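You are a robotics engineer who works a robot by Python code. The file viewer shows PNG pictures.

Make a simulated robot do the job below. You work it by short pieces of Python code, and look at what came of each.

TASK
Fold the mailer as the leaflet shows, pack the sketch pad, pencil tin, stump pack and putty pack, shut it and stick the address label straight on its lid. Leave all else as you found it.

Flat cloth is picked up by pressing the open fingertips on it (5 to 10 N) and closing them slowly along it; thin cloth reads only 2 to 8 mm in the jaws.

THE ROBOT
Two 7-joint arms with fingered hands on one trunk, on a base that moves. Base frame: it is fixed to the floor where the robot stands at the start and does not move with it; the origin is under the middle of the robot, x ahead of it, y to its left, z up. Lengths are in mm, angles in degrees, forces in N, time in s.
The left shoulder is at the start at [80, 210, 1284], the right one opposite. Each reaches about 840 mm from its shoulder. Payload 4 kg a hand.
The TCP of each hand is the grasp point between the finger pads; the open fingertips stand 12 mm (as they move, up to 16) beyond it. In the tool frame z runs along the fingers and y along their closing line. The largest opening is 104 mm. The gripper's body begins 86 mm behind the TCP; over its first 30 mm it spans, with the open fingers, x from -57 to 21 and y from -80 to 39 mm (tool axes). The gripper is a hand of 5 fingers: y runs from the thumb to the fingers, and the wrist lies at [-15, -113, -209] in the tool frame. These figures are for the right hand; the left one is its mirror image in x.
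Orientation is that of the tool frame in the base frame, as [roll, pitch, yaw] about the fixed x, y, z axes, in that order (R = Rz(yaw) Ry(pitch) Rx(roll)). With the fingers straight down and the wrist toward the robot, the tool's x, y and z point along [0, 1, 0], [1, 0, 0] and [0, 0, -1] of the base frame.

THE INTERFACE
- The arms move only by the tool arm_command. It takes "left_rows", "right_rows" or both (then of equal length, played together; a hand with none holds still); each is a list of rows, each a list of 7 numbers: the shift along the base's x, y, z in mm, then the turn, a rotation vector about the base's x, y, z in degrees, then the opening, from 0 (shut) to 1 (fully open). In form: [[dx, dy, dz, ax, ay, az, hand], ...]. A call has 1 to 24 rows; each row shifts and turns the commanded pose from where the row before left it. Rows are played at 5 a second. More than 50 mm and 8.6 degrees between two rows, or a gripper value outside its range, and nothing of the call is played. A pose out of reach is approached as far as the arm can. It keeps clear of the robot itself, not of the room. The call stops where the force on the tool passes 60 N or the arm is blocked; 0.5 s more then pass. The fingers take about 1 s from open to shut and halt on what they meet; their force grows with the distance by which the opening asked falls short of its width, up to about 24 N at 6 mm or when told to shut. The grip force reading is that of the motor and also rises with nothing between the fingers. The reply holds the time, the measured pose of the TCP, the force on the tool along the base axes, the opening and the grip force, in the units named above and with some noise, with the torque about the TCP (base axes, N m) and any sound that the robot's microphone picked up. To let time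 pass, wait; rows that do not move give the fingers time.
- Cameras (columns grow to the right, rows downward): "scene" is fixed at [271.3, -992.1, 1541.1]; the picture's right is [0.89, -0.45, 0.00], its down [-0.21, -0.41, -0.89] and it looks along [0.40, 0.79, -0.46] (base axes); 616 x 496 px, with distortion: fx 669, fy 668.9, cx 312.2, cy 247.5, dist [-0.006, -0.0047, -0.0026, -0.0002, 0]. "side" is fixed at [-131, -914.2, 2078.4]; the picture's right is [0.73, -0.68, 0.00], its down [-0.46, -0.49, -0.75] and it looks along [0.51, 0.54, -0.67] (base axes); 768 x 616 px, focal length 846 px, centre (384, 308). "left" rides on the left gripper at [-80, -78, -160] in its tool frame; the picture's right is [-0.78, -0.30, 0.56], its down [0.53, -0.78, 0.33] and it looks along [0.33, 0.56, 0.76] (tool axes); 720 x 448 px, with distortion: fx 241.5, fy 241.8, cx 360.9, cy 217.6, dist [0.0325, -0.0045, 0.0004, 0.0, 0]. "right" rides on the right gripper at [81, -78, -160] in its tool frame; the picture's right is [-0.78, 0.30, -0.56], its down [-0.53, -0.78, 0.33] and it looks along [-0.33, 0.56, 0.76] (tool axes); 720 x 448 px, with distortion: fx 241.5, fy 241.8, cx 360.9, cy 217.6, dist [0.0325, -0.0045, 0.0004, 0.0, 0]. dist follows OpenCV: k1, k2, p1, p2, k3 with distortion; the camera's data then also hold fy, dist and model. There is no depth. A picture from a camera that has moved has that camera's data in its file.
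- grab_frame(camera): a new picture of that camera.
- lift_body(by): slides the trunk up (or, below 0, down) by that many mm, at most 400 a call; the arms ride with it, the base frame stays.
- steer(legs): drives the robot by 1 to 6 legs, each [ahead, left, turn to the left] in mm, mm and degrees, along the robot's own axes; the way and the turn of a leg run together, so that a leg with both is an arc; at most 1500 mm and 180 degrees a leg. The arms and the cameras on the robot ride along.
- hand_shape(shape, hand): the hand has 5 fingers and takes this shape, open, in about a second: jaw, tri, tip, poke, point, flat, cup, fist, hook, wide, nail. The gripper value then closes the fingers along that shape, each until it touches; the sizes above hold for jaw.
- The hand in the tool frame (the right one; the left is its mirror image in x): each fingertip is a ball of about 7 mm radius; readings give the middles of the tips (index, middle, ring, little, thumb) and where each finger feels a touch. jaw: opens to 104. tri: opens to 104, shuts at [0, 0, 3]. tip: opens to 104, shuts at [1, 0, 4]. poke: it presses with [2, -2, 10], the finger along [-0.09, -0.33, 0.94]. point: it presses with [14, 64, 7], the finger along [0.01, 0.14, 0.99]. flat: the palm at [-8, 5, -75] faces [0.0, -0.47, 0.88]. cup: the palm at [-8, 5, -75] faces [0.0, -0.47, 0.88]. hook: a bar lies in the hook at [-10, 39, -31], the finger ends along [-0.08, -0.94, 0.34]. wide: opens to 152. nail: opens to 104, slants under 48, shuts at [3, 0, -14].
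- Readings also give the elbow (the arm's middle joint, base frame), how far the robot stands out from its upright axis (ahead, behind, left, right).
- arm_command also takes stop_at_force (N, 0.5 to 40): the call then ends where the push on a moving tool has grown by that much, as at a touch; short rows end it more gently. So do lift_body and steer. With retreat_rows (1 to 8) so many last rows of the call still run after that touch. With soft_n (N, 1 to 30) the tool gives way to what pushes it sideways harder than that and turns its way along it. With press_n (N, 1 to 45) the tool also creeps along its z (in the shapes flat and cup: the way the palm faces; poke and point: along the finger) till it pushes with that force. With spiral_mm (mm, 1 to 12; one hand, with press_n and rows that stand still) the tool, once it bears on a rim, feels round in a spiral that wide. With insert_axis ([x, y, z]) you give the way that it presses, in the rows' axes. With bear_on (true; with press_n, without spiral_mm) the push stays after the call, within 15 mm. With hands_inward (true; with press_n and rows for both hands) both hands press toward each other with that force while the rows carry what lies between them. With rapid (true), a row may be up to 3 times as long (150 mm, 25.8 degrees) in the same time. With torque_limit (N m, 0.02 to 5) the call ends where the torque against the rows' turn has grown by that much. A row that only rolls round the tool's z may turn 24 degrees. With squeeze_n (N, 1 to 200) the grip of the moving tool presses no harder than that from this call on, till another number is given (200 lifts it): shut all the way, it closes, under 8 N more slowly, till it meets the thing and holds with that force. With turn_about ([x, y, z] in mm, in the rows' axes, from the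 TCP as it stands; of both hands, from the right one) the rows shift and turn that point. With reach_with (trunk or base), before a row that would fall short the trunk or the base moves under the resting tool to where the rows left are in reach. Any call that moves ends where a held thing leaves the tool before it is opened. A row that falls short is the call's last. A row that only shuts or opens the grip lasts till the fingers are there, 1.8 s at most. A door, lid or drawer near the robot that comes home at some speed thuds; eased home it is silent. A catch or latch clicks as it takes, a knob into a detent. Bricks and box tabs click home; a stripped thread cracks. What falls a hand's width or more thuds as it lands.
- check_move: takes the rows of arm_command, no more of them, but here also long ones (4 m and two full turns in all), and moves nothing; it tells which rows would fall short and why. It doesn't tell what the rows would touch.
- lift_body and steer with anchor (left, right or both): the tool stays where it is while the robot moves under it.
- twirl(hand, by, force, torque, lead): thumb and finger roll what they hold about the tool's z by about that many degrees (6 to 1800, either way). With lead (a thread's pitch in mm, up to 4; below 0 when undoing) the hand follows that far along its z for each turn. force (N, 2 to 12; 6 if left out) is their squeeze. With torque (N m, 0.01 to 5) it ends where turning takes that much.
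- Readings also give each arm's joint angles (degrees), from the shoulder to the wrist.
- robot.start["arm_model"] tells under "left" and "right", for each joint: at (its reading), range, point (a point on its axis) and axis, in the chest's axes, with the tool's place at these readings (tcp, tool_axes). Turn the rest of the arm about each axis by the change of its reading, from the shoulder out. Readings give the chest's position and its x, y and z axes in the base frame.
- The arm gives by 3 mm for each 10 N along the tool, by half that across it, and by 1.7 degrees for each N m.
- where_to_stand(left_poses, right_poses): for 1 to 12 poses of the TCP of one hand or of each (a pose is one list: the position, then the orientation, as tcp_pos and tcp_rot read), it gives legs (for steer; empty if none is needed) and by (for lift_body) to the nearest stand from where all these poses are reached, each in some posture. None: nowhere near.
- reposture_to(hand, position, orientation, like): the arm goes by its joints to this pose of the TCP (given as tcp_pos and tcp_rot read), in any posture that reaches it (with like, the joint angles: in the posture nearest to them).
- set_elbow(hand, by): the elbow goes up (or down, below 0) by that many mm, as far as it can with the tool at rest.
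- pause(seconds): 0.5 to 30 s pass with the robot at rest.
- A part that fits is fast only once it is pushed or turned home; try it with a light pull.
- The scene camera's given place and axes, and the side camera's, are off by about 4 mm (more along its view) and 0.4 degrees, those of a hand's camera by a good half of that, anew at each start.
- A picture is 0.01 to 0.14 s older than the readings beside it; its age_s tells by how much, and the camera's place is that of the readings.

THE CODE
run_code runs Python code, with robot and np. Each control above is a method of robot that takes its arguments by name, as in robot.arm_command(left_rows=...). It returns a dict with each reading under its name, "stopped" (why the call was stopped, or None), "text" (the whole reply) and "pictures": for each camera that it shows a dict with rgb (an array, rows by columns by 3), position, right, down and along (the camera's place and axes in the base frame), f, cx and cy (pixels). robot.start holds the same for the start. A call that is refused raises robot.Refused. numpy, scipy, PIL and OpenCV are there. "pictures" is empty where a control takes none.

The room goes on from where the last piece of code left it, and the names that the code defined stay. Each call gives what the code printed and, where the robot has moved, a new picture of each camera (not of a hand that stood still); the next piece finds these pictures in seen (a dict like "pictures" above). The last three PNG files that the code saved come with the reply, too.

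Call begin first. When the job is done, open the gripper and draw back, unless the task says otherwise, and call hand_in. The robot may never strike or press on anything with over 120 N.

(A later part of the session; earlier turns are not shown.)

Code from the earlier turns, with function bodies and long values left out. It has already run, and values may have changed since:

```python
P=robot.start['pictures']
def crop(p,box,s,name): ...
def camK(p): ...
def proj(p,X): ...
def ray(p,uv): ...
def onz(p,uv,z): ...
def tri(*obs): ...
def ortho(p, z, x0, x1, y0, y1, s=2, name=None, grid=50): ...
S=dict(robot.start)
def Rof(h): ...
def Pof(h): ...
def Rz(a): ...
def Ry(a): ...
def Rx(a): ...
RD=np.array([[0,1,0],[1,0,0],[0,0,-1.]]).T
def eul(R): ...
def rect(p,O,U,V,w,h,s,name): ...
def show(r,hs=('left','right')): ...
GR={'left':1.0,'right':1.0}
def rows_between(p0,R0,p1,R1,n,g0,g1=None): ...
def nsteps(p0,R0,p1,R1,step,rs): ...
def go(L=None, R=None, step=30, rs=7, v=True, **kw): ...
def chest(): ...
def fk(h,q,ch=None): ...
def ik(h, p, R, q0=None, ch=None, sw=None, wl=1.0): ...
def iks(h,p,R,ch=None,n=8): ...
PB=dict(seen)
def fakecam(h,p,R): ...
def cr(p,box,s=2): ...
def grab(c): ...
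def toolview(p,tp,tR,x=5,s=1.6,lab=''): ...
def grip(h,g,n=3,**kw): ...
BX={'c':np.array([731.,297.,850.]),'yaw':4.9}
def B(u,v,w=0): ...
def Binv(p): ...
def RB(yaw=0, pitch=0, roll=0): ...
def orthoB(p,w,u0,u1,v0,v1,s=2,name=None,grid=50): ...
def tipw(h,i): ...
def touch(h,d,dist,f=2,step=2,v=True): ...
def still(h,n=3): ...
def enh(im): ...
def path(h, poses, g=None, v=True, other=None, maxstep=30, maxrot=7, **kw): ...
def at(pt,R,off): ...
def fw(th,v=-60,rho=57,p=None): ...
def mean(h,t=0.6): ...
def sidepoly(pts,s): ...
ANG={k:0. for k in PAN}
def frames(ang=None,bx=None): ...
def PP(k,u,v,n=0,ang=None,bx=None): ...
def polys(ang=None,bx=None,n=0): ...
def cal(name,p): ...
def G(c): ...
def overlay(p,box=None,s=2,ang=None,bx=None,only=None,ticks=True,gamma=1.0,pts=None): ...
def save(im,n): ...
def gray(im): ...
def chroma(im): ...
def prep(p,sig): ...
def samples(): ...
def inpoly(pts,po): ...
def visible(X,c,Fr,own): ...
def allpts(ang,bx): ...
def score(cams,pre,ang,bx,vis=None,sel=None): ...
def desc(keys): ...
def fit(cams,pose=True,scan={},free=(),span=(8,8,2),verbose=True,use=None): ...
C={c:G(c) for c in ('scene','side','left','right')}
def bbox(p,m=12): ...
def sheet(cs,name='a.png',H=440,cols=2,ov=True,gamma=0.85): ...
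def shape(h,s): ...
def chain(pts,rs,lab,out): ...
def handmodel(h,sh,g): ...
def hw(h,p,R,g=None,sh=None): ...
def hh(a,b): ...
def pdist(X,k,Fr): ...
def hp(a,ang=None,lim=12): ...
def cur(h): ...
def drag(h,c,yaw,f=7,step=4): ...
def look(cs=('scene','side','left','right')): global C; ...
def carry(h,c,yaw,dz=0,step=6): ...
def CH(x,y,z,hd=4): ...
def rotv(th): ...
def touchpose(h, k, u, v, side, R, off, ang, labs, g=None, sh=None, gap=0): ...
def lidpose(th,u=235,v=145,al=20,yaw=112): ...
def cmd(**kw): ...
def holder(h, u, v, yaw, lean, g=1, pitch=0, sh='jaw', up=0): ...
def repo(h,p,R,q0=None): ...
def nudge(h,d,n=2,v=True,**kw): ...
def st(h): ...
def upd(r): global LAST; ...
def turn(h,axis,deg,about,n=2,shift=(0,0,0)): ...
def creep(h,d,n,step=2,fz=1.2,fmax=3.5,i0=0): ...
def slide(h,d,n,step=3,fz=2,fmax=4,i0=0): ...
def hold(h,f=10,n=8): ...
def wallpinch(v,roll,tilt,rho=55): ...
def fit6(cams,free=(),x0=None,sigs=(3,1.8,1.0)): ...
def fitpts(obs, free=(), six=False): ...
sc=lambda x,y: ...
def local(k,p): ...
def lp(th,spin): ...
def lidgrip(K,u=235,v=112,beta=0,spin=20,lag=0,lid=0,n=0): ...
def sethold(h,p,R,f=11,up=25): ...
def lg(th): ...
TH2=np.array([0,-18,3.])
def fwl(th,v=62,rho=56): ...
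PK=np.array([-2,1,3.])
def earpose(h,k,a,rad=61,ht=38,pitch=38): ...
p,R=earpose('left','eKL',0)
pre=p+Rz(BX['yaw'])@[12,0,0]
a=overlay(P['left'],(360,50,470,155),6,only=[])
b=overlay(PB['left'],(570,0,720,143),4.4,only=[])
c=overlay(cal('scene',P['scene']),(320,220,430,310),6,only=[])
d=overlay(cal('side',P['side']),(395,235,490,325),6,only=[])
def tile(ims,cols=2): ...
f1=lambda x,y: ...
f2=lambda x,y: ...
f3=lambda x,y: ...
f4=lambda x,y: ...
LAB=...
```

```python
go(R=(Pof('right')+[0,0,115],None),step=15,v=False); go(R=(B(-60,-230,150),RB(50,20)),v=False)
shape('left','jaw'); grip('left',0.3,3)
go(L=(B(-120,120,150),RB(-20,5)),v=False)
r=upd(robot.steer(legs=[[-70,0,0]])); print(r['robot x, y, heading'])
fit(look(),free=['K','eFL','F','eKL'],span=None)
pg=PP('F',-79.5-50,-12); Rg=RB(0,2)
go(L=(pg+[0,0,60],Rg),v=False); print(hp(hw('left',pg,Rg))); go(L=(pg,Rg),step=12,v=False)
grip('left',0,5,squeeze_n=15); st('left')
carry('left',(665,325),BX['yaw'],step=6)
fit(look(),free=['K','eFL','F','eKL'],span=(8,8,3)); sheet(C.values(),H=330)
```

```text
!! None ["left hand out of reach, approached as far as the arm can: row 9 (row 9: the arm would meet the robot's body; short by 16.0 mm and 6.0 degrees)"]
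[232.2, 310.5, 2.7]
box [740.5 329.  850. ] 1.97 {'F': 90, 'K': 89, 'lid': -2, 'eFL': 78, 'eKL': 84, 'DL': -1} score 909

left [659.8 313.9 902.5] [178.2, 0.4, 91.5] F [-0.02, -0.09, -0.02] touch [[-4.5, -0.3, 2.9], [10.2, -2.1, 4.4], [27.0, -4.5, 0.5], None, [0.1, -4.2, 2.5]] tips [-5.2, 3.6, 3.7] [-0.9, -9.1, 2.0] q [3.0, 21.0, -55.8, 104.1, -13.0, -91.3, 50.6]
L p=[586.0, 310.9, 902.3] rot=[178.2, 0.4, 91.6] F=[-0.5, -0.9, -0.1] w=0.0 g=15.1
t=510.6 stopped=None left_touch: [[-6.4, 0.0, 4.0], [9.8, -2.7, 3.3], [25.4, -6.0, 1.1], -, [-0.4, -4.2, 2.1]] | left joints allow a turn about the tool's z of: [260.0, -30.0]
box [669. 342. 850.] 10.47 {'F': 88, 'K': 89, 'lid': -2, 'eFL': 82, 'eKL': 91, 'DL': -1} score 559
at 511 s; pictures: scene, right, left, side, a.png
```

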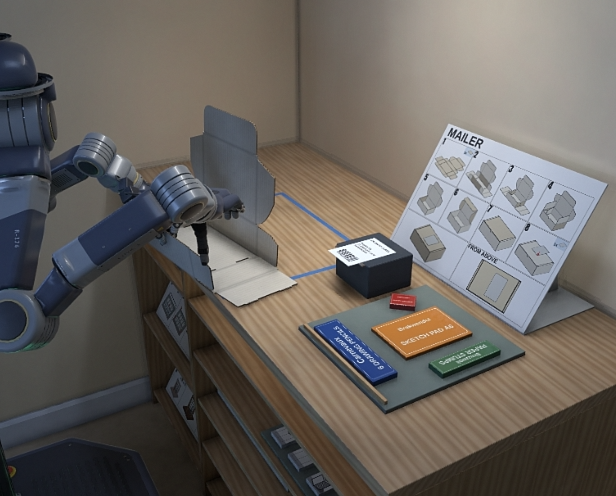

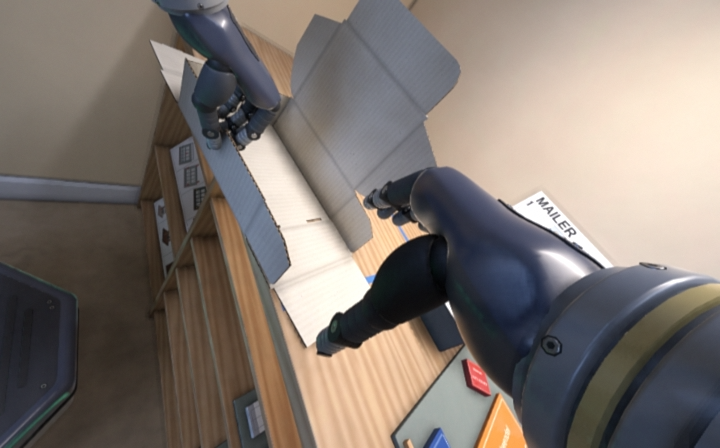

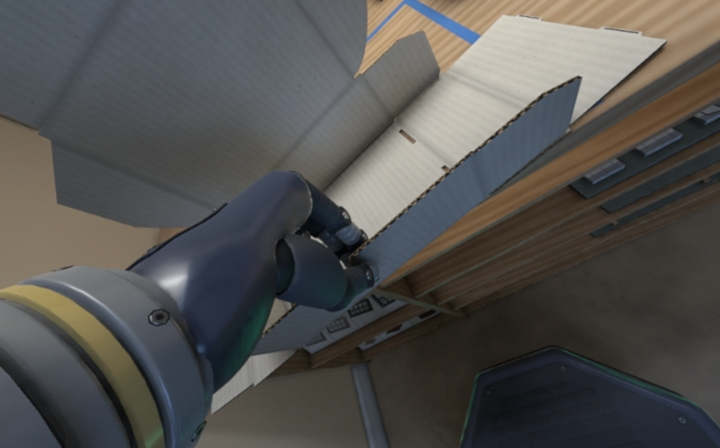

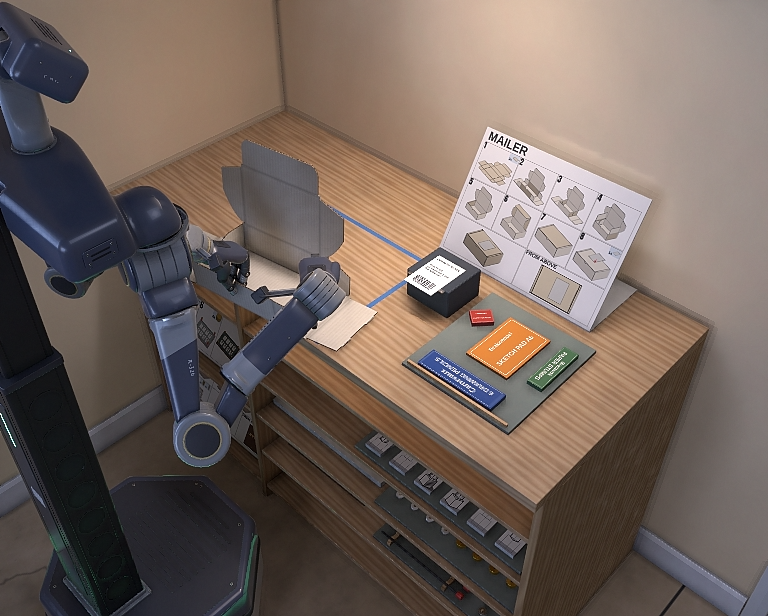

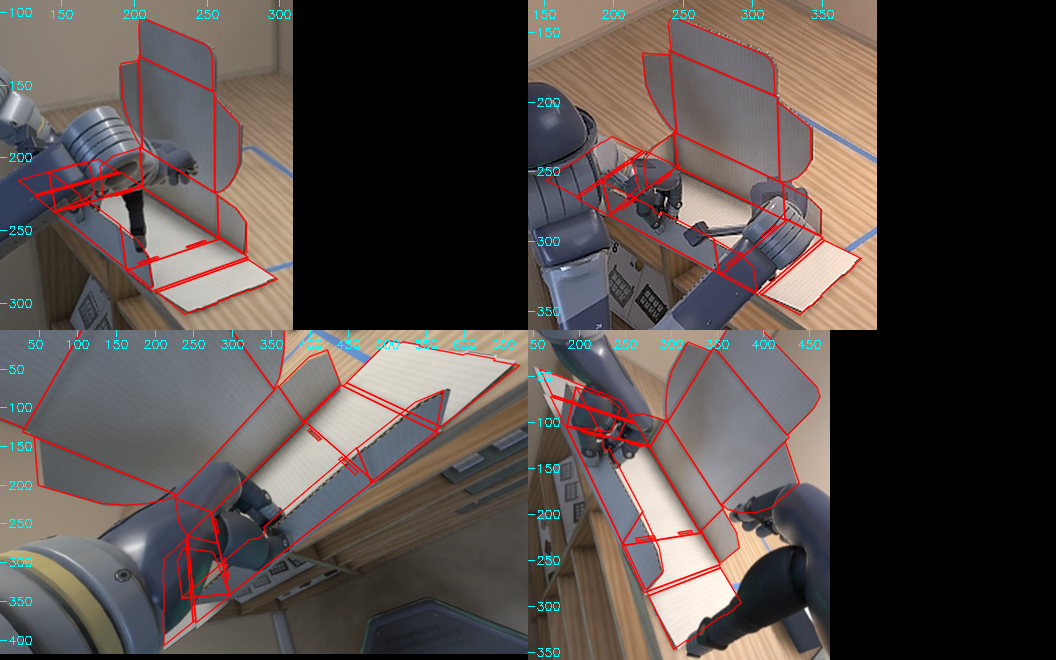

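```python
carry('left',(665,338),2.5,step=4)
grip('left',0.3,4,squeeze_n=200)
go(L=(Pof('left')+[0,0,75],None),step=15,v=False)
fit(look(),free=['K','eFL','F','eKL'],span=(8,8,3)); sheet(C.values(),H=330)
save(orthoB(C['right'],0,-160,120,-330,100,2,None,20),'b.png')
```

```text
L p=[576.8, 318.6, 903.1] rot=[177.9, 0.2, 83.7] F=[0.6, 0.5, 0.0] w=0.0 g=15.3
t=512.7 stopped=None left_touch: [[-6.7, 1.3, 4.0], [8.6, -3.3, 3.7], [26.3, -8.0, 0.3], -, [1.3, -3.5, 2.4]] | left joints allow a turn about the tool's z of: [260.0, -30.0]
box [657.  344.5 850. ] 7.33 {'F': 88, 'K': 88, 'lid': -2, 'eFL': 82, 'eKL': 93, 'DL': -1} score 621
at 517 s; pictures: scene, left, side, a.png, b.png
```

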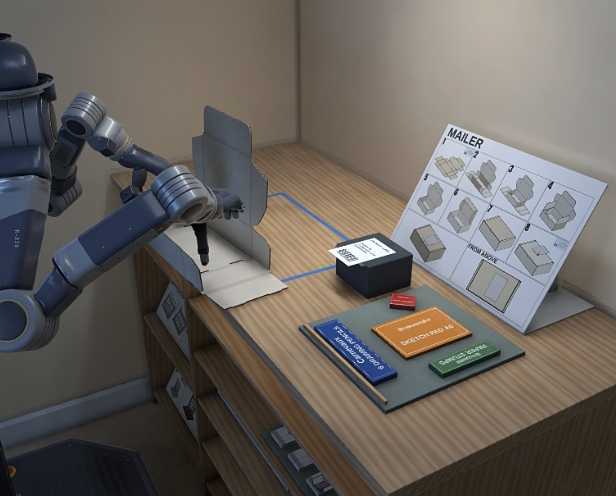

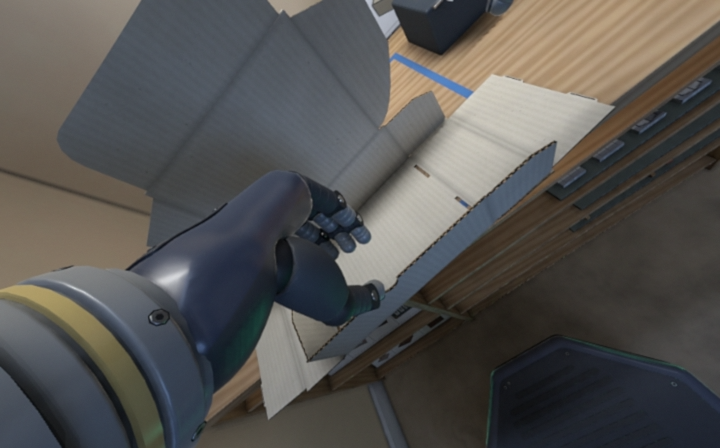

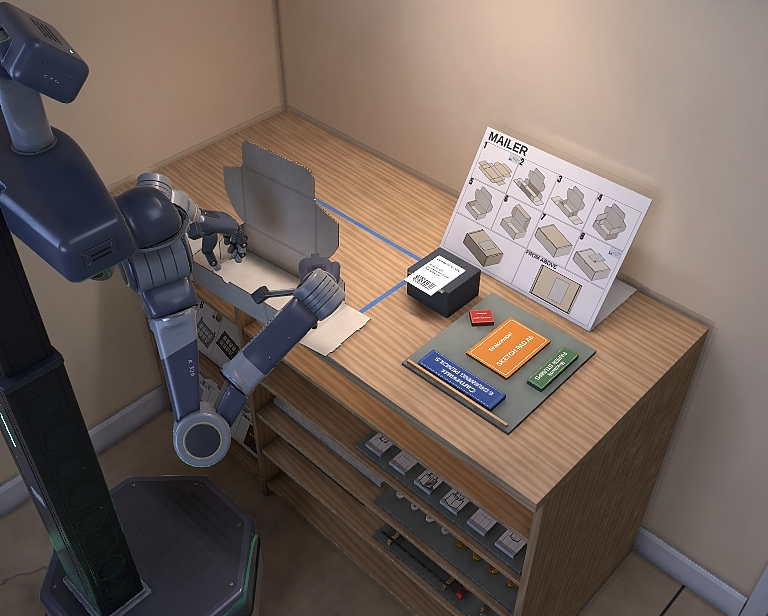

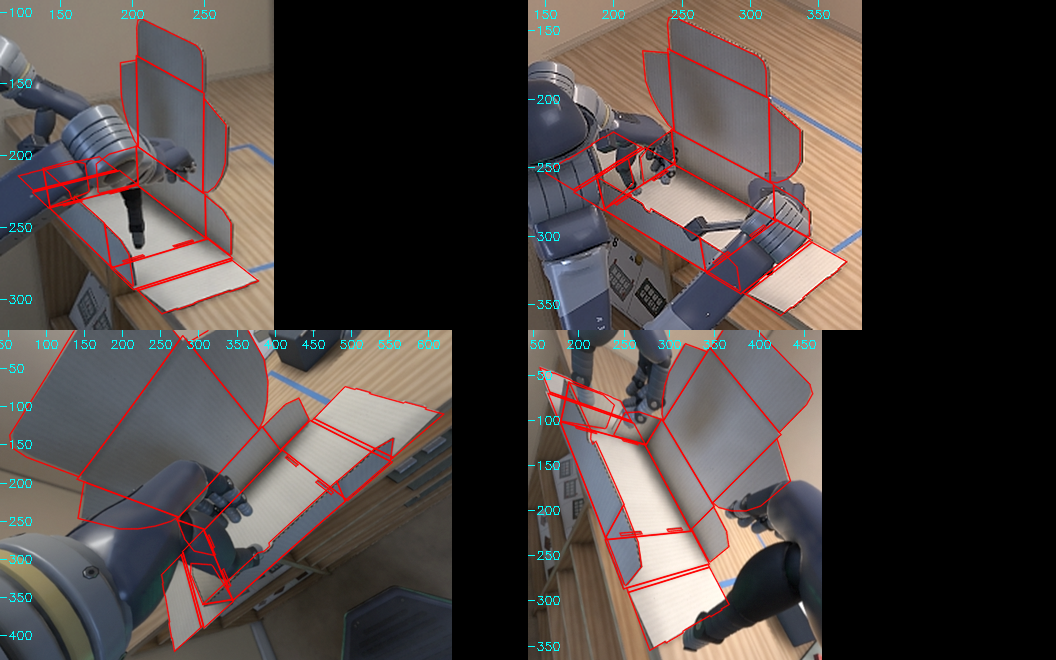

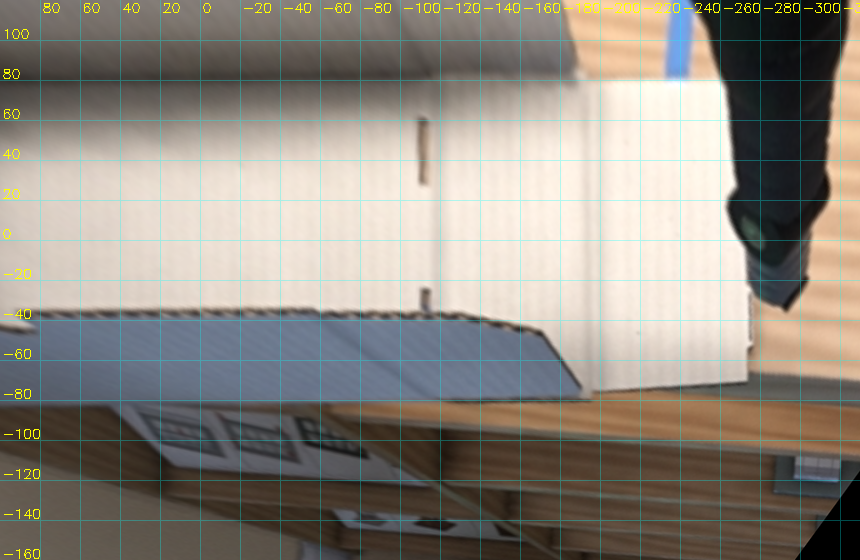

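```python
ANG['eKL']=85
grip('left',1,3)
pH,RH=holder('left',-4,28,-90,0,pitch=0.8); print(hp(hw('left',pH,RH,1,'jaw'),lim=20))
go(L=(B(-25,40,135),RB(-45)),v=False); go(L=(pH+[0,0,105],RH),v=False); print(hp(cur('left'),lim=25),S['left_joint angles'])
sethold('left',pH,RH,11,up=30)
shape('right','poke')
fit(look(),free=['K','eFL','F','eKL'],span=None)
for k in ('eFR','eKR'):
    q=S['right_joint angles']
    for a in (0,60,120):
        p,R=earpose('right',k,a); b=hw('right',p,R,1,'poke'); o=ik('right',p,R,q); q=o[0]
        print(k,a,o[0],o[1:],hp(b,{k:a}),hh(b,cur('left')),'maxx',(b[0][:,0]+b[1]).max().round())
```

```text
base/thumb:0 base/index:1 base/middle:1 table/thumb:2 base/ring:5 base/little:17
 [24.2, 35.3, -44.1, 100.3, 58.9, -98.0, -43.0]
left [649.4 372.3 863.6] [178.3, -0.4, 7.2] F [-0.69, 1.86, 9.19] touch [None, [7.9, 61.7, 12.1], None, None, [-2.9, -61.7, 7.8]] tips [-6.1, 58.1, 2.4] [-1.1, -57.5, 0.7] q [28.4, 22.5, -47.7, 91.6, 51.1, -87.0, -59.5]
box [657. 345. 850.] 8.33 {'F': 89, 'K': 88, 'lid': -2, 'eFL': 84, 'eKL': 81, 'DL': -1} score 497
eFR 0 [-36.  -38.   45.2 107.5 105.1 -51.8 -91.2] (0.0, 28.0, array([ 160.,   -6., 1021.])) eFR/index:0 (153.9, 'index', 'index') maxx 635.0
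eFR 60 [ 83.2  16.  -68.3  85.7  89.8 -89.3 -88. ] (0.0, 23.8, array([316.,  28., 958.])) eFR/index:-1 (110.9, 'index', 'middle') maxx 698.0
eFR 120 [ 55.   34.8 -71.2  70.7 108.  -87.3 -95. ] (0.0, 27.7, array([408., -37., 999.])) eFR/index:0 (51.5, 'index', 'middle') maxx 752.0
eKR 0 [  33.    58.5  -74.7   26.   134.8  -93.  -113.4] (0.0, 22.0, array([ 530.,  -38., 1088.])) eKR/index:0 eKR/thumb:10 (139.0, 'index', 'little') maxx 865.0
eKR 60 [ 50.   41.7 -63.7  57.2 112.1 -88.5 -98.9] (0.0, 26.5, array([ 439.,  -48., 1019.])) eKR/index:-1 DR/curl:9 (104.5, 'index', 'little') maxx 789.0
eKR 120 [ 63.4  25.9 -70.7  79.6  98.8 -71.1 -86. ] (0.0, 43.6, array([367., -12., 976.])) eKR/index:0 eKR/curl:6 DR/curl:11 lid/curl:11 (44.7, 'index', 'ring') maxx 744.0
at 534 s; pictures: scene, right, left, side
```

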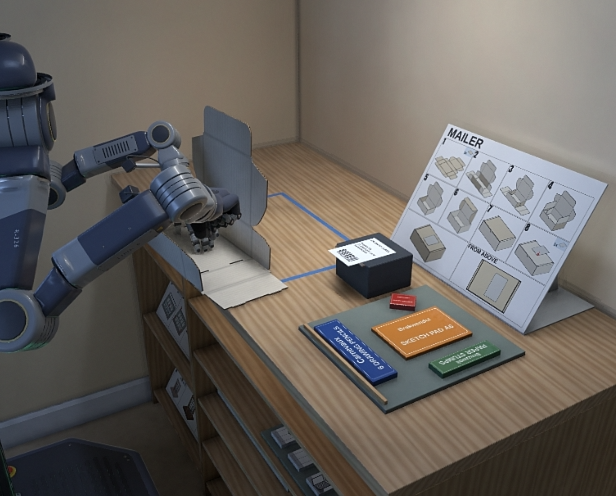

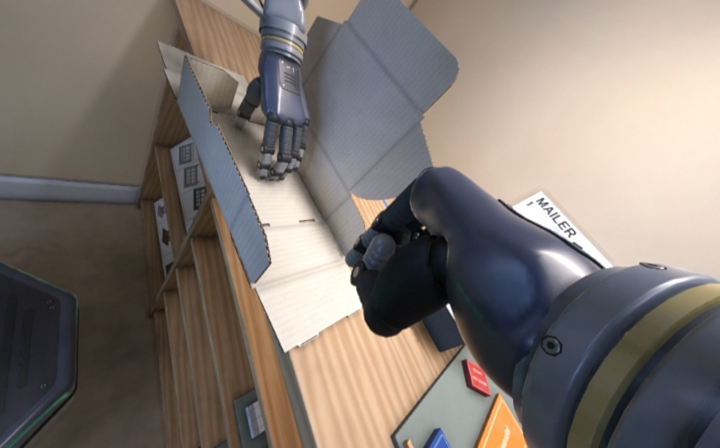

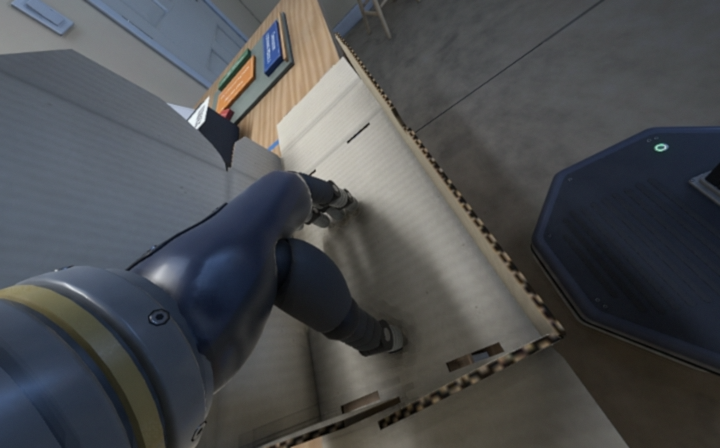

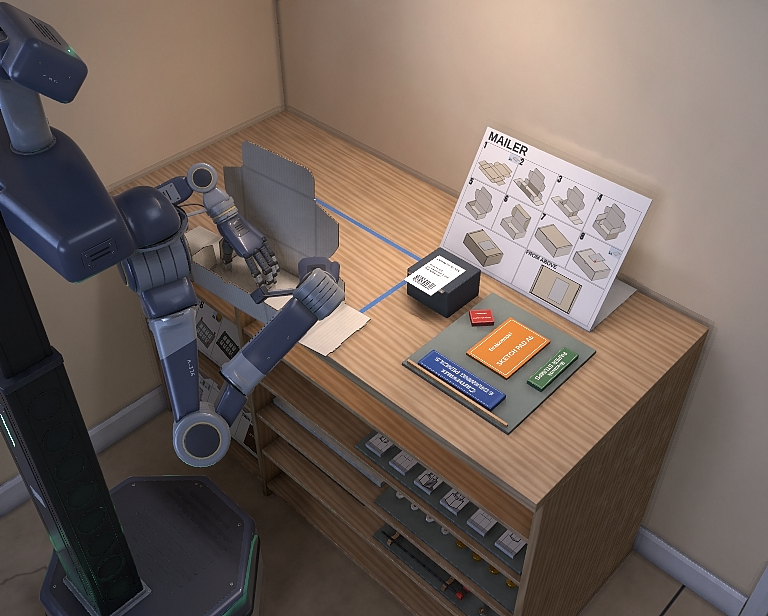

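```python
def boxd(a,lo,hi):
    d=np.linalg.norm(np.maximum(0,np.maximum(np.array(lo)-a[0],a[0]-np.array(hi))),axis=1)-a[1]; i=d.argmin(); return round(float(d[i])),str(a[2][i])
def disp(a): return boxd(a,(849,-28,850),(998,92,926))
def earpose(h,k,a,rad=61,ht=38,pitch=38):
    s=1 if h=='left' else -1
    if k[1]=='F': yaw=np.interp(a,[0,60,120],[-40,-68,-90]); u=-79.5-ht
    else: yaw=np.interp(a,[0,60,120],[-83,-83,-70]); u=79.5+ht; pitch=34
    return touchpose(h,k,u,s*(117.5+rad),-1,RB(s*yaw,pitch),PK*[s,1,1],{k:a},['index'],1,'poke')
BX['yaw']=7.8
p,R=earpose('right','eKR',0); preK=p+Rz(BX['yaw'])@[12,0,0]
for q in (p,preK,preK+Rz(BX['yaw'])@[0,-40,0]): b=hw('right',q,R); print(disp(b),hp(b))
p,R=earpose('right','eFR',0); pre=p+Rz(BX['yaw'])@[-18,0,0]
go(R=(pre+[-10,-10,70],R),v=False); go(R=(pre,R),v=False); print(hp(cur('right')),S['right_joint angles'])
r=path('right',[earpose('right','eFR',a) for a in np.linspace(0,120,16)],maxstep=10); print(S['right_joint angles'])
r=path('right',[earpose('right','eFR',a) for a in np.linspace(114,72,6)],maxstep=12,v=False)
ANG['eFR']=84
p,R=earpose('right','eKR',0)
go(R=(B(-10,-225,50),R),v=False)
fit(look(),scan={'eFR':(65,100)},span=None); sheet(C.values(),H=330)
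```

```text
(29, 'palm') eKR/index:0 eKR/thumb:8
(22, 'palm') eKR/index:11
(16, 'curl') 
 [78.1, -22.8, -18.3, 109.1, 66.4, -104.8, -96.7]
R p=[648.8, 245.1, 896.1] rot=[142.2, 0.4, -172.2] F=[0.6, -1.3, 0.0] w=0.1 g=0.1
t=544.3 stopped=None left_still pressing with: 11 | left_touch: [-, [7.8, 62.2, 11.9], -, -, [-4.5, -62.8, 8.3]] | right_touch: [[5.2, 9.4, 4.0], -, -, -, -] | right joints allow a turn about the tool's z of: [230.0, -100.0]
[45.2, 23.5, -45.0, 73.9, 91.2, -97.3, -91.3]
box [656.5 343.  850. ] 8.13 {'F': 89, 'K': 88, 'lid': -2, 'eFL': 84, 'eKL': 81, 'DL': -1, 'eFR': 83} score 426
at 549 s; pictures: scene, right, side, a.png
```

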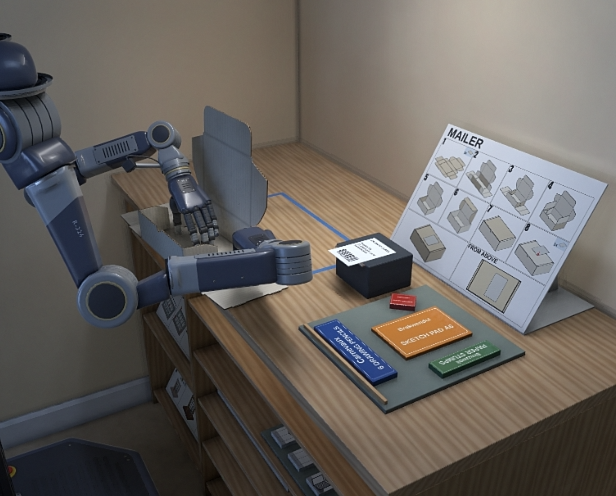

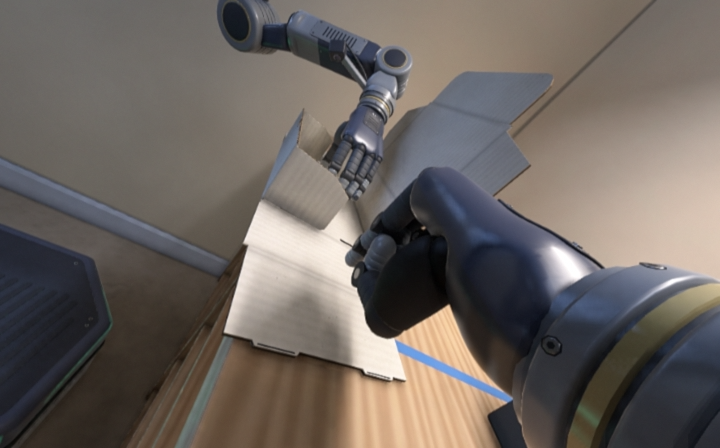

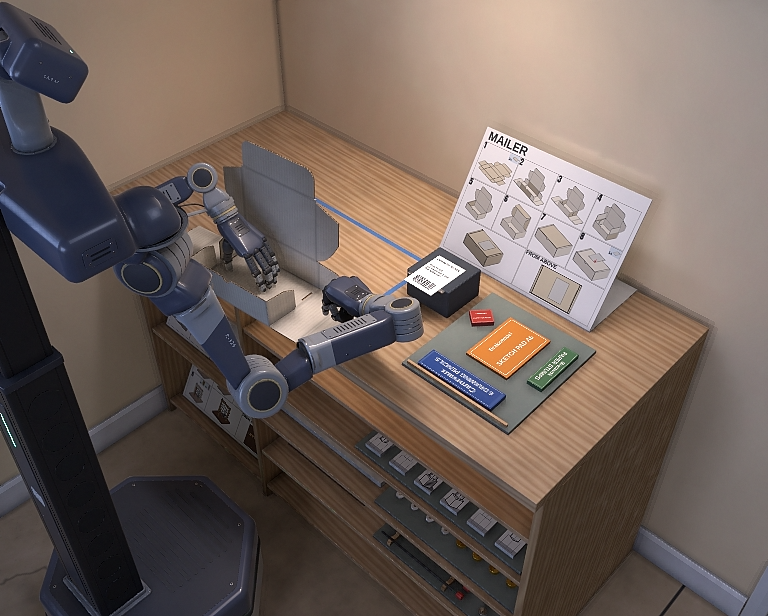

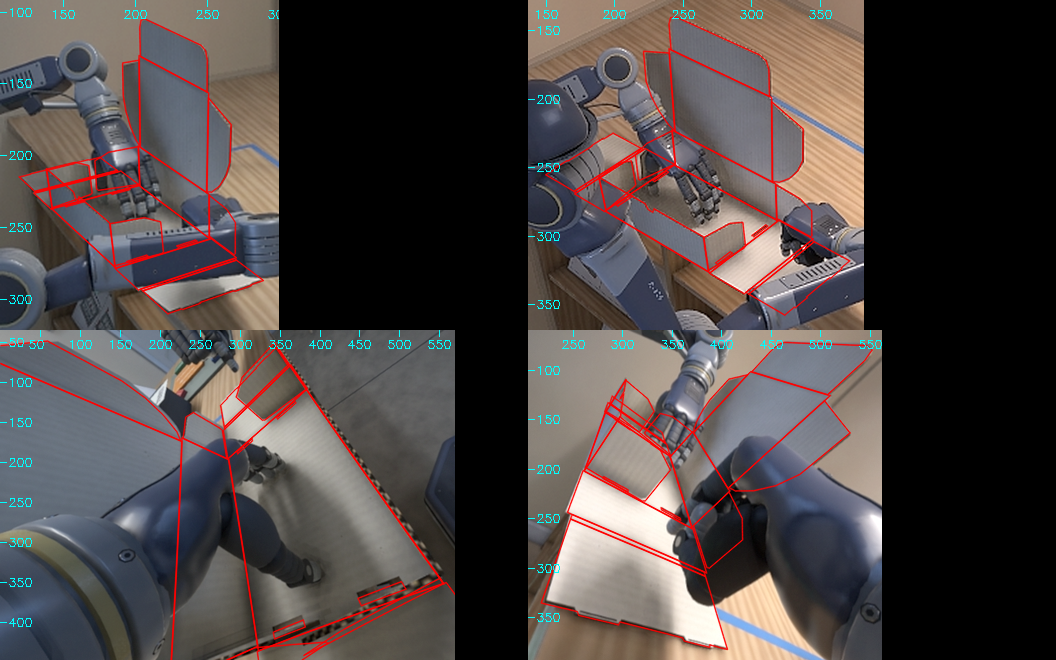

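```python
p,R=earpose('right','eKR',0); preK=p+Rz(BX['yaw'])@[10,0,0]
w1=preK+Rz(BX['yaw'])@[0,-34,0]
print([ (disp(hw('right',q,R)),hp(hw('right',q,R))) for q in (w1+Rz(BX['yaw'])@[-25,0,0],w1)])
go(R=(w1,R),step=15,v=False); go(R=(preK,R),step=10,v=False); print(hp(cur('right')),disp(cur('right')),S['right_joint angles'])
r=path('right',[earpose('right','eKR',a) for a in np.linspace(0,119,16)],maxstep=10); print(S['right_joint angles'])
r=path('right',[earpose('right','eKR',a) for a in np.linspace(112,72,6)],maxstep=12,v=False)
go(R=(B(-10,-215,130),RB(70,10)),v=False)
ANG['eKR']=84
fit(look(),scan={'eKR':(65,100)},free=['K','eFR','F'],span=None); sheet(C.values(),H=330)
```

```text
[((35, 'palm'), 'eKR/index:12'), ((20, 'palm'), '')]
eKR/index:8 eKR/thumb:11 (22, 'palm') [30.9, 48.7, -37.0, 36.0, 97.0, -94.4, -103.1]
R p=[694.5, 249.2, 894.0] rot=[146.3, 0.0, 168.2] F=[0.2, -1.2, 0.0] w=0.1 g=0.0
t=559.9 stopped=None left_still pressing with: 11 | left_touch: [-, [7.9, 61.9, 11.0], -, -, [-4.1, -61.7, 7.5]] | right_touch: [[0.9, 2.8, 8.8], -, -, -, -] | right joints allow a turn about the tool's z of: [210.0, -130.0]
[48.0, 17.9, -44.5, 82.5, 82.1, -81.6, -81.3]
box [654.5 343.  850. ] 8.13 {'F': 90, 'K': 89, 'lid': -2, 'eFL': 84, 'eKL': 81, 'DL': -1, 'eFR': 84, 'eKR': 82} score 474
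at 565 s; pictures: scene, right, side, a.png
```

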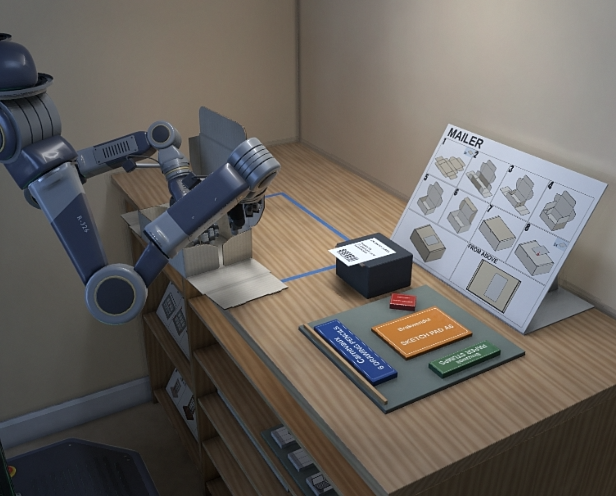

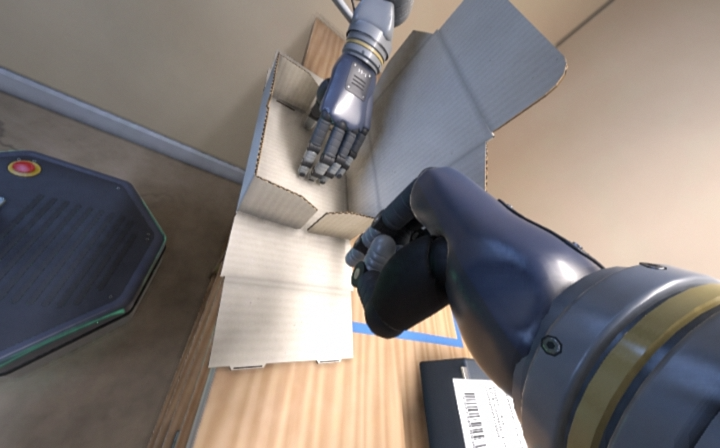

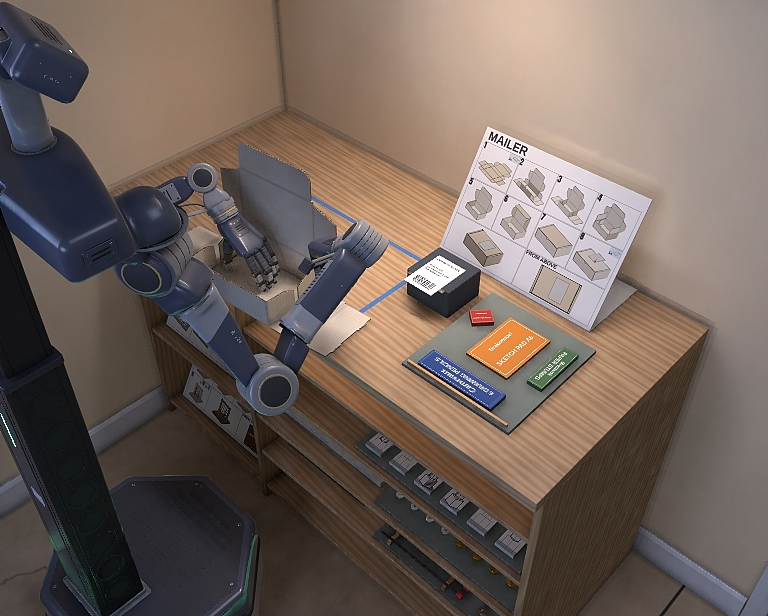

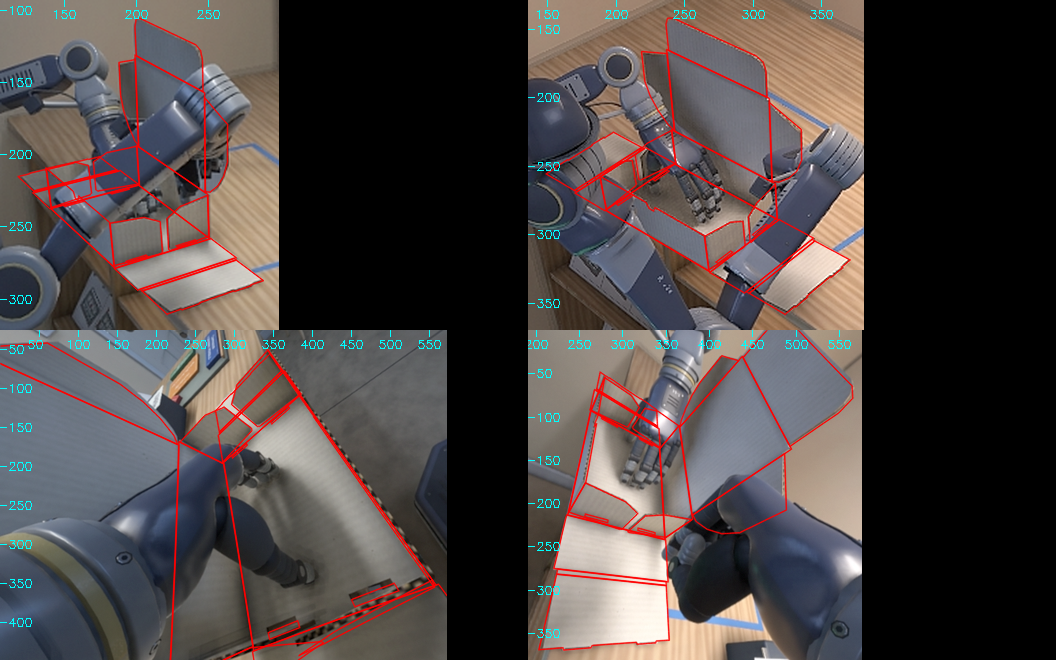

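```python
nudge('left',(0,0,12),v=False)
pH,RH=holder('left',-2,44,-90,0,pitch=0.8); sethold('left',pH,RH,11,up=10)
def SD(h): return ('R',-1) if h=='right' else ('L',1)
def side1(h,Sg,T=0,rho=None,u=None,gap=0):
    n,s=SD(h); A={'S'+n:Sg,'P'+n:T/2,'I'+n:T/2}
    if rho is None: rho=np.interp(Sg,[0,8,45,90],[58,58,115,125])
    if u is None: u=np.interp(Sg,[0,8,25],[-71,-71,-60])
    k='S'+n if rho<78 else 'I'+n
    R=Rz(BX['yaw'])@Rx(s*(Sg+T)*0.72)@Ry(-np.interp(Sg,[0,90],[52,60]))@RD
    return touchpose(h,k,u,s*(120.5+rho),-1,R,TH2,A,['thumb'],0.2,'jaw',gap=gap),A
def tabled(a):
    X=a[0]; xe=630-0.049*X[:,1]; d=np.hypot(np.maximum(0,xe-X[:,0]),np.maximum(0,np.maximum(X[:,2]-850,825-X[:,2])))-a[1]; i=d.argmin(); return round(float(d[i])),str(a[2][i])
q=[-10,-25,-10,100,-60,-40,60]
for Sg,T in [(0,0),(8,0),(25,5),(45,8),(70,12),(90,15),(90,35)]:
    (p,R),A=side1('right',Sg,T); b=hw('right',p,R,0.2,'jaw'); o=ik('right',p,R,q); q=o[0]
    print(Sg,Binv(p+R@TH2),o[0],o[1:],hp(b,A).replace('table','T_'),tabled(b),hh(b,cur('left')))
```

```text
left [647.  385.6 861.7] [178.4, -0.1, 8.0] F [-1.14, 1.86, 9.34] touch [None, [8.9, 61.5, 12.2], None, None, [0.1, -59.3, 8.3]] tips [-6.1, 58.1, 2.4] [-0.5, -58.6, 2.1] q [30.5, 21.2, -46.8, 92.7, 50.7, -88.9, -60.8]
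0 [ -71.  -178.5   -6.5] [ -40.6  -42.1    8.6  100.2 -130.1  -38.6  144.3] (0.0, 23.9, array([ 163.,  -40., 1038.])) T_/thumb:-17 SR/thumb:0 PR/thumb:10 (6, 'thumb') (148.3, 'index', 'index')
8 [ -71.  -179.     1.6] [ -35.7  -42.     6.8  101.7 -134.6  -36.6  140.2] (0.0, 24.0, array([ 152.,  -26., 1038.])) T_/thumb:-9 SR/thumb:0 PR/thumb:10 SR/middle:12 (6, 'thumb') (146.4, 'index', 'middle')
25 [ -60.  -200.3   30.6] [ -35.4  -42.9    9.6  106.7 -134.8  -32.6  124.7] (0.0, 23.1, array([ 148.,  -26., 1041.])) IR/thumb:0 PR/thumb:0 SR/thumb:3 IR/middle:11 IR/ring:11 (23, 'thumb') (152.3, 'index', 'middle')
45 [ -60.  -203.8   81.3] [ -31.7  -45.3    8.1  115.8 -134.5  -26.9  104.9] (0.0, 20.7, array([ 133.,  -20., 1050.])) IR/thumb:0 IR/ring:8 IR/middle:10 (72, 'thumb') (156.0, 'index', 'middle')
70 [ -60.  -160.3  115.5] [ -34.4  -42.    -1.7  119.7 -119.3  -29.9   61.2] (0.0, 24.0, array([ 151.,  -24., 1038.])) IR/thumb:0 IR/ring:4 IR/middle:8 (106, 'thumb') (116.9, 'index', 'index')
90 [ -60.  -115.3  126.4] [ -37.9  -35.7   -9.9  117.8 -109.2  -35.7   29.5] (0.0, 29.2, array([ 179.,  -21., 1015.])) IR/thumb:0 IR/ring:4 IR/middle:6 (119, 'thumb') (74.6, 'index', 'index')
90 [-60.  -99.  121.9] [ -42.2  -31.7  -11.6  114.3 -104.   -40.9   10.4] (0.0, 32.7, array([ 201.,  -20., 1003.])) IR/thumb:0 IR/middle:3 IR/ring:4 (107, 'index') (54.5, 'index', 'index')
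at 572 s; pictures: scene, left, side
```

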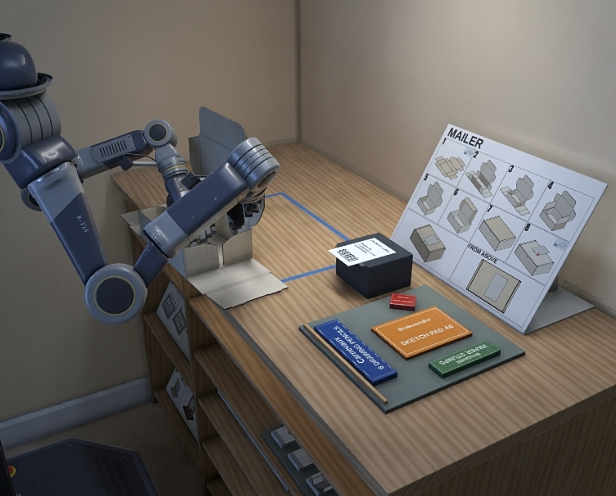

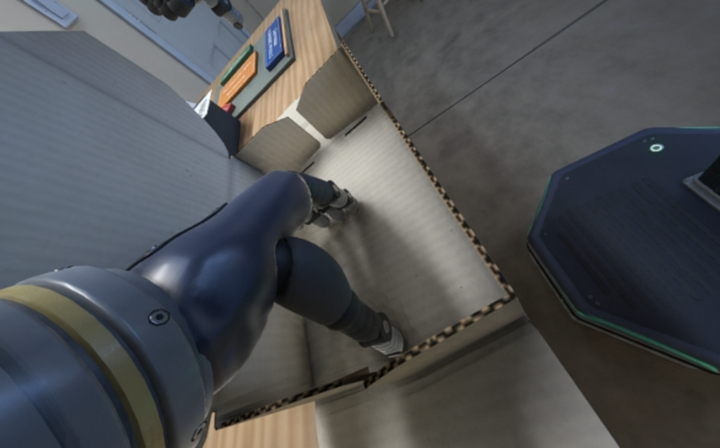

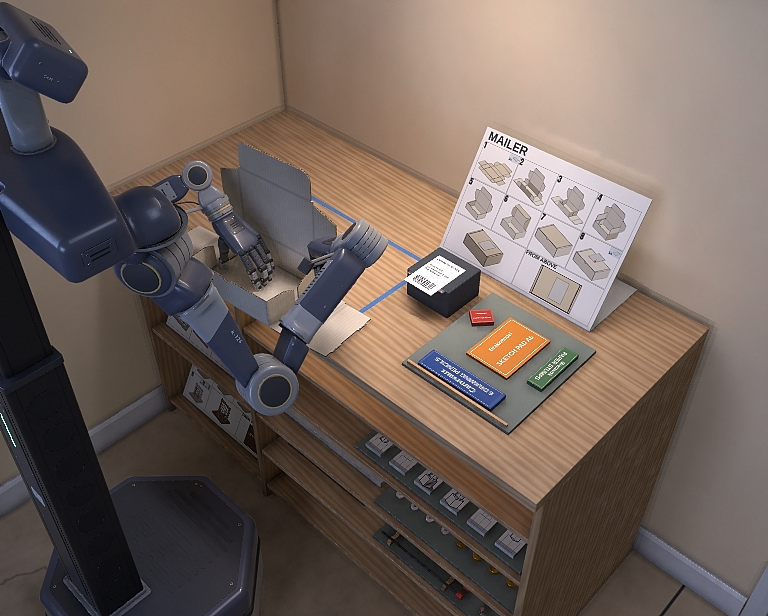

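```python
shape('right','jaw'); grip('right',0.2,4)
r=upd(robot.steer(legs=[[-45,0,0]],anchor='left')); print(r['robot x, y, heading']); hold('left',11,6)
fit(look(),free=['K','F'],span=(4,4,1))
(p,R),A=side1('right',0); pre=p+Rz(BX['yaw'])@[-35,0,-5]
go(R=(B(-140,-190,120),RB(20,25)),v=False); print(S['right_joint angles'])
go(R=(pre+[0,0,30],R),v=False); print(S['right_joint angles'])
go(R=(pre,R),v=False,step=12); go(R=(p+[0,0,-4],R),step=7,stop_at_force=3); print(S['right_joint angles'],tabled(cur('right')),hp(cur('right')),Binv(tipw('right',4)))
```

```text
[187.2, 314.5, 2.8]
left [646.7 385.4 863. ] [178.7, -0.1, 8.0] F [-2.59, 1.99, 10.75] touch [None, [8.9, 61.3, 10.9], None, None, [-3.3, -62.6, 8.7]] tips [-6.1, 58.1, 2.4] [0.7, -57.9, 1.5] q [25.0, 29.8, -44.6, 82.5, 55.0, -85.5, -61.3]
box [656.5 343.  850. ] 8.8 {'F': 91, 'K': 89, 'lid': -2, 'eFL': 84, 'eKL': 81, 'DL': -1, 'eFR': 84, 'eKR': 82} score 421
[79.2, -28.7, -29.6, 135.6, 47.1, -93.7, -69.8]
[85.6, -49.2, -17.2, 105.4, 83.2, -74.2, -122.6]
R p=[623.1, 155.0, 854.3] rot=[128.1, 0.4, 98.6] F=[-0.2, -0.3, 0.4] w=19.9 g=0.0
t=587.8 stopped=None left_still pressing with: 11 | left_touch: [-, [8.0, 62.2, 11.4], -, -, [-4.3, -62.0, 7.3]] | right joints allow a turn about the tool's z of: [80.0, -170.0]
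[89.4, -44.7, -24.2, 96.5, 82.9, -69.5, -126.4] (1, 'thumb') table/thumb:-22 SR/thumb:5 PR/middle:7 SR/index:7 SR/middle:7 IR/middle:9 IR/ring:9 PR/ring:11 PR/thumb:11 [ -70.3 -180.4  -11.3]
at 588 s; pictures: scene, right, left, side
```

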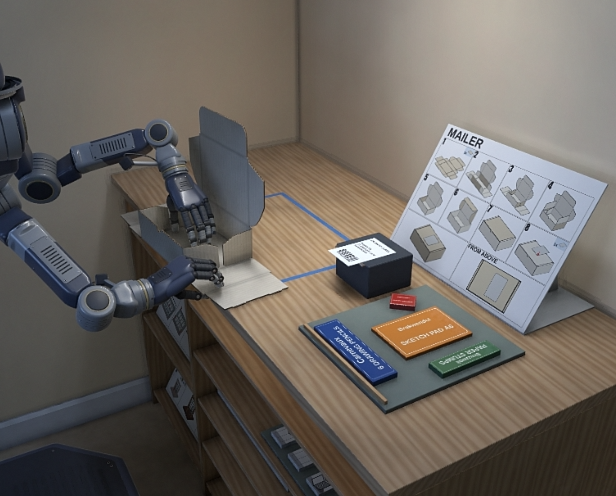

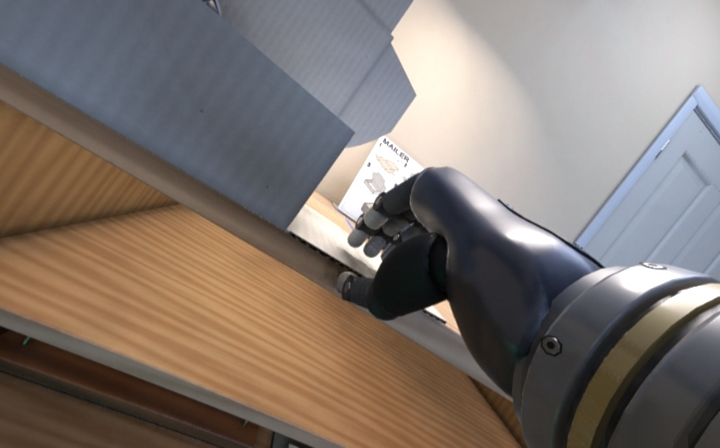

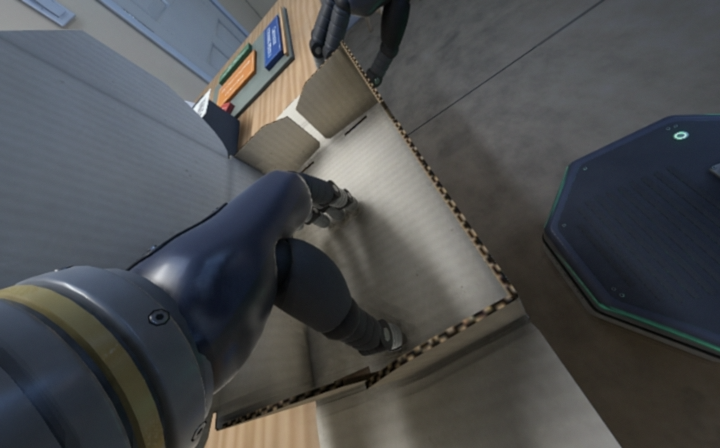

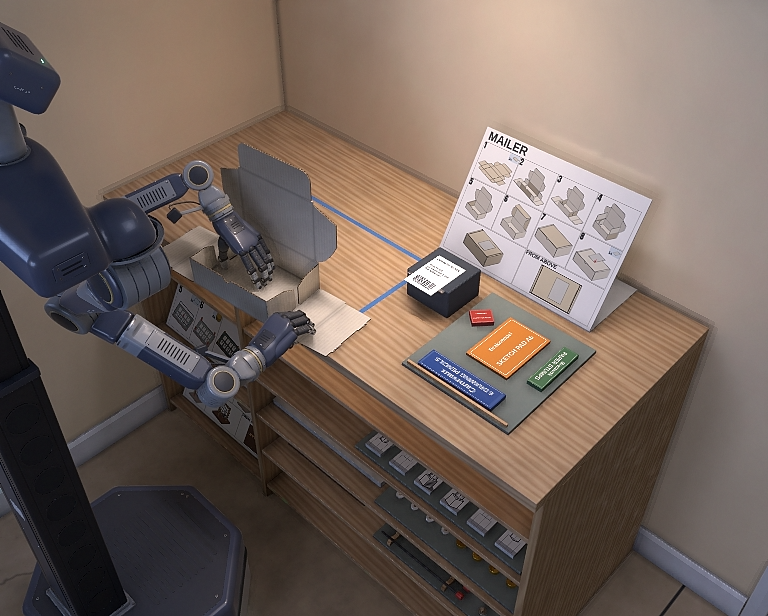

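```python
def mkrows(h,poses,maxstep=10,maxrot=7):
    p0,R0=Pof(h),Rof(h); rows=[]; gg=GR[h]
    for t in poses:
        if len(t)>2: gg=t[2]
        rows+=rows_between(p0,R0,np.array(t[0]),t[1],nsteps(p0,R0,t[0],t[1],maxstep,maxrot),gg); p0,R0=np.array(t[0]),t[1]
    return rows
def chk(h,poses):
    r=robot.check_move(**{h+'_rows':mkrows(h,poses,60,14)[:24]}); print(r['text'][-400:])
Tof=lambda s: np.interp(s,[0,8,25,45,90],[0,0,5,8,15])
chk('right',[side1('right',s,Tof(s))[0] for s in (0,8,25,45,70,90)])
```

```text
8, 9, 10 (row 8: joint 7 at its end (1 is at the shoulder); short by 14.0 mm and 5.0 degrees; another posture of the arm reaches the last pose; with reach_with the robot looks for a place from which the rows are in reach)
right fingertips at the last pose, as now bent (base frame): [[627.0, 253.0, 979.0], [628.0, 249.0, 996.0], [625.0, 247.0, 1012.0], [615.0, 249.0, 1029.0], [614.0, 220.0, 977.0]]
at 590 s; pictures: scene, side
```

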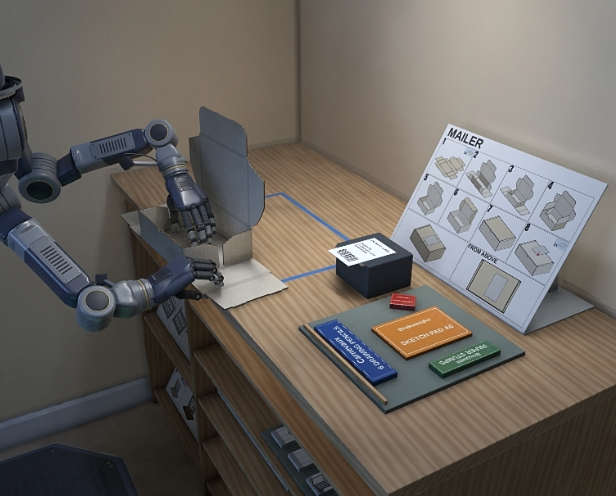

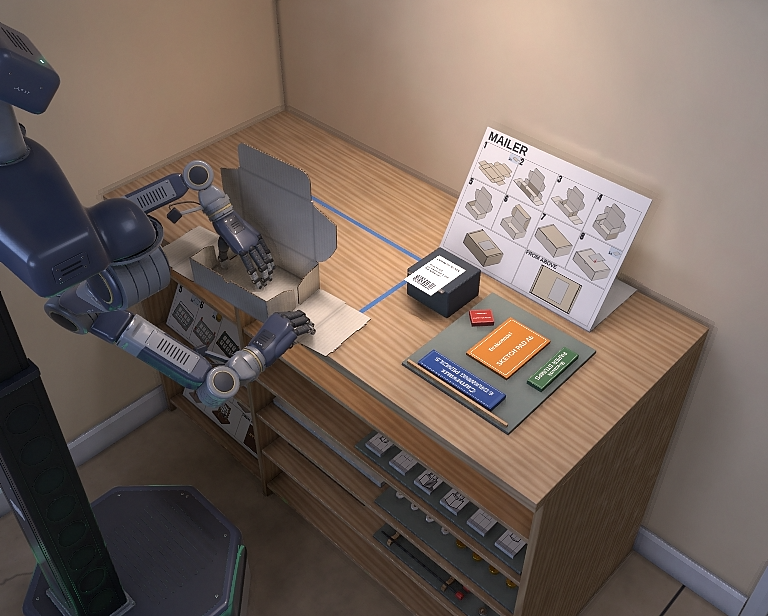

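```python
for a,b in [(0,12),(12,35),(35,58)]:
    r=path('right',[side1('right',s,Tof(s))[0] for s in np.linspace(a,b,7)],v=False,maxstep=8)
    print(b,mean('right',0.6),S['left_mean force'],S['right_joint angles'],LAST.get('right_touch'))
    if r['stopped']: break
ANG.update(SR=b,PR=4,IR=4)
fit(look(),scan={'SR':(b-20,b+10),'IR':(-10,25)},span=(4,4,1)); sheet(C.values(),H=330)
```

```text
12 [-0.55, 0.45, -2.34] [0.23, -0.04, 11.58] [87.8, -46.2, -24.6, 99.8, 83.2, -69.0, -133.4] [None, None, None, None, [0.7, -18.2, -13.0]]
35 [-0.97, -0.68, -0.96] [1.2, -1.27, 10.91] [85.9, -47.5, -27.7, 107.7, 81.4, -67.3, -147.9] [None, None, None, None, [1.7, -19.1, -16.0]]
58 [-0.83, -0.96, -0.82] [1.02, -0.97, 10.86] [78.0, -53.3, -29.2, 115.3, 80.6, -62.5, -165.9] [None, None, None, None, [1.8, -18.0, -13.4]]
box [656.5 339.  850. ] 9.13 {'F': 91, 'K': 89, 'lid': -2, 'eFL': 84, 'eKL': 81, 'DL': -1, 'eFR': 84, 'eKR': 82, 'SR': 62, 'PR': 4, 'IR': 3} score 363
at 606 s; pictures: scene, right, side, a.png
```

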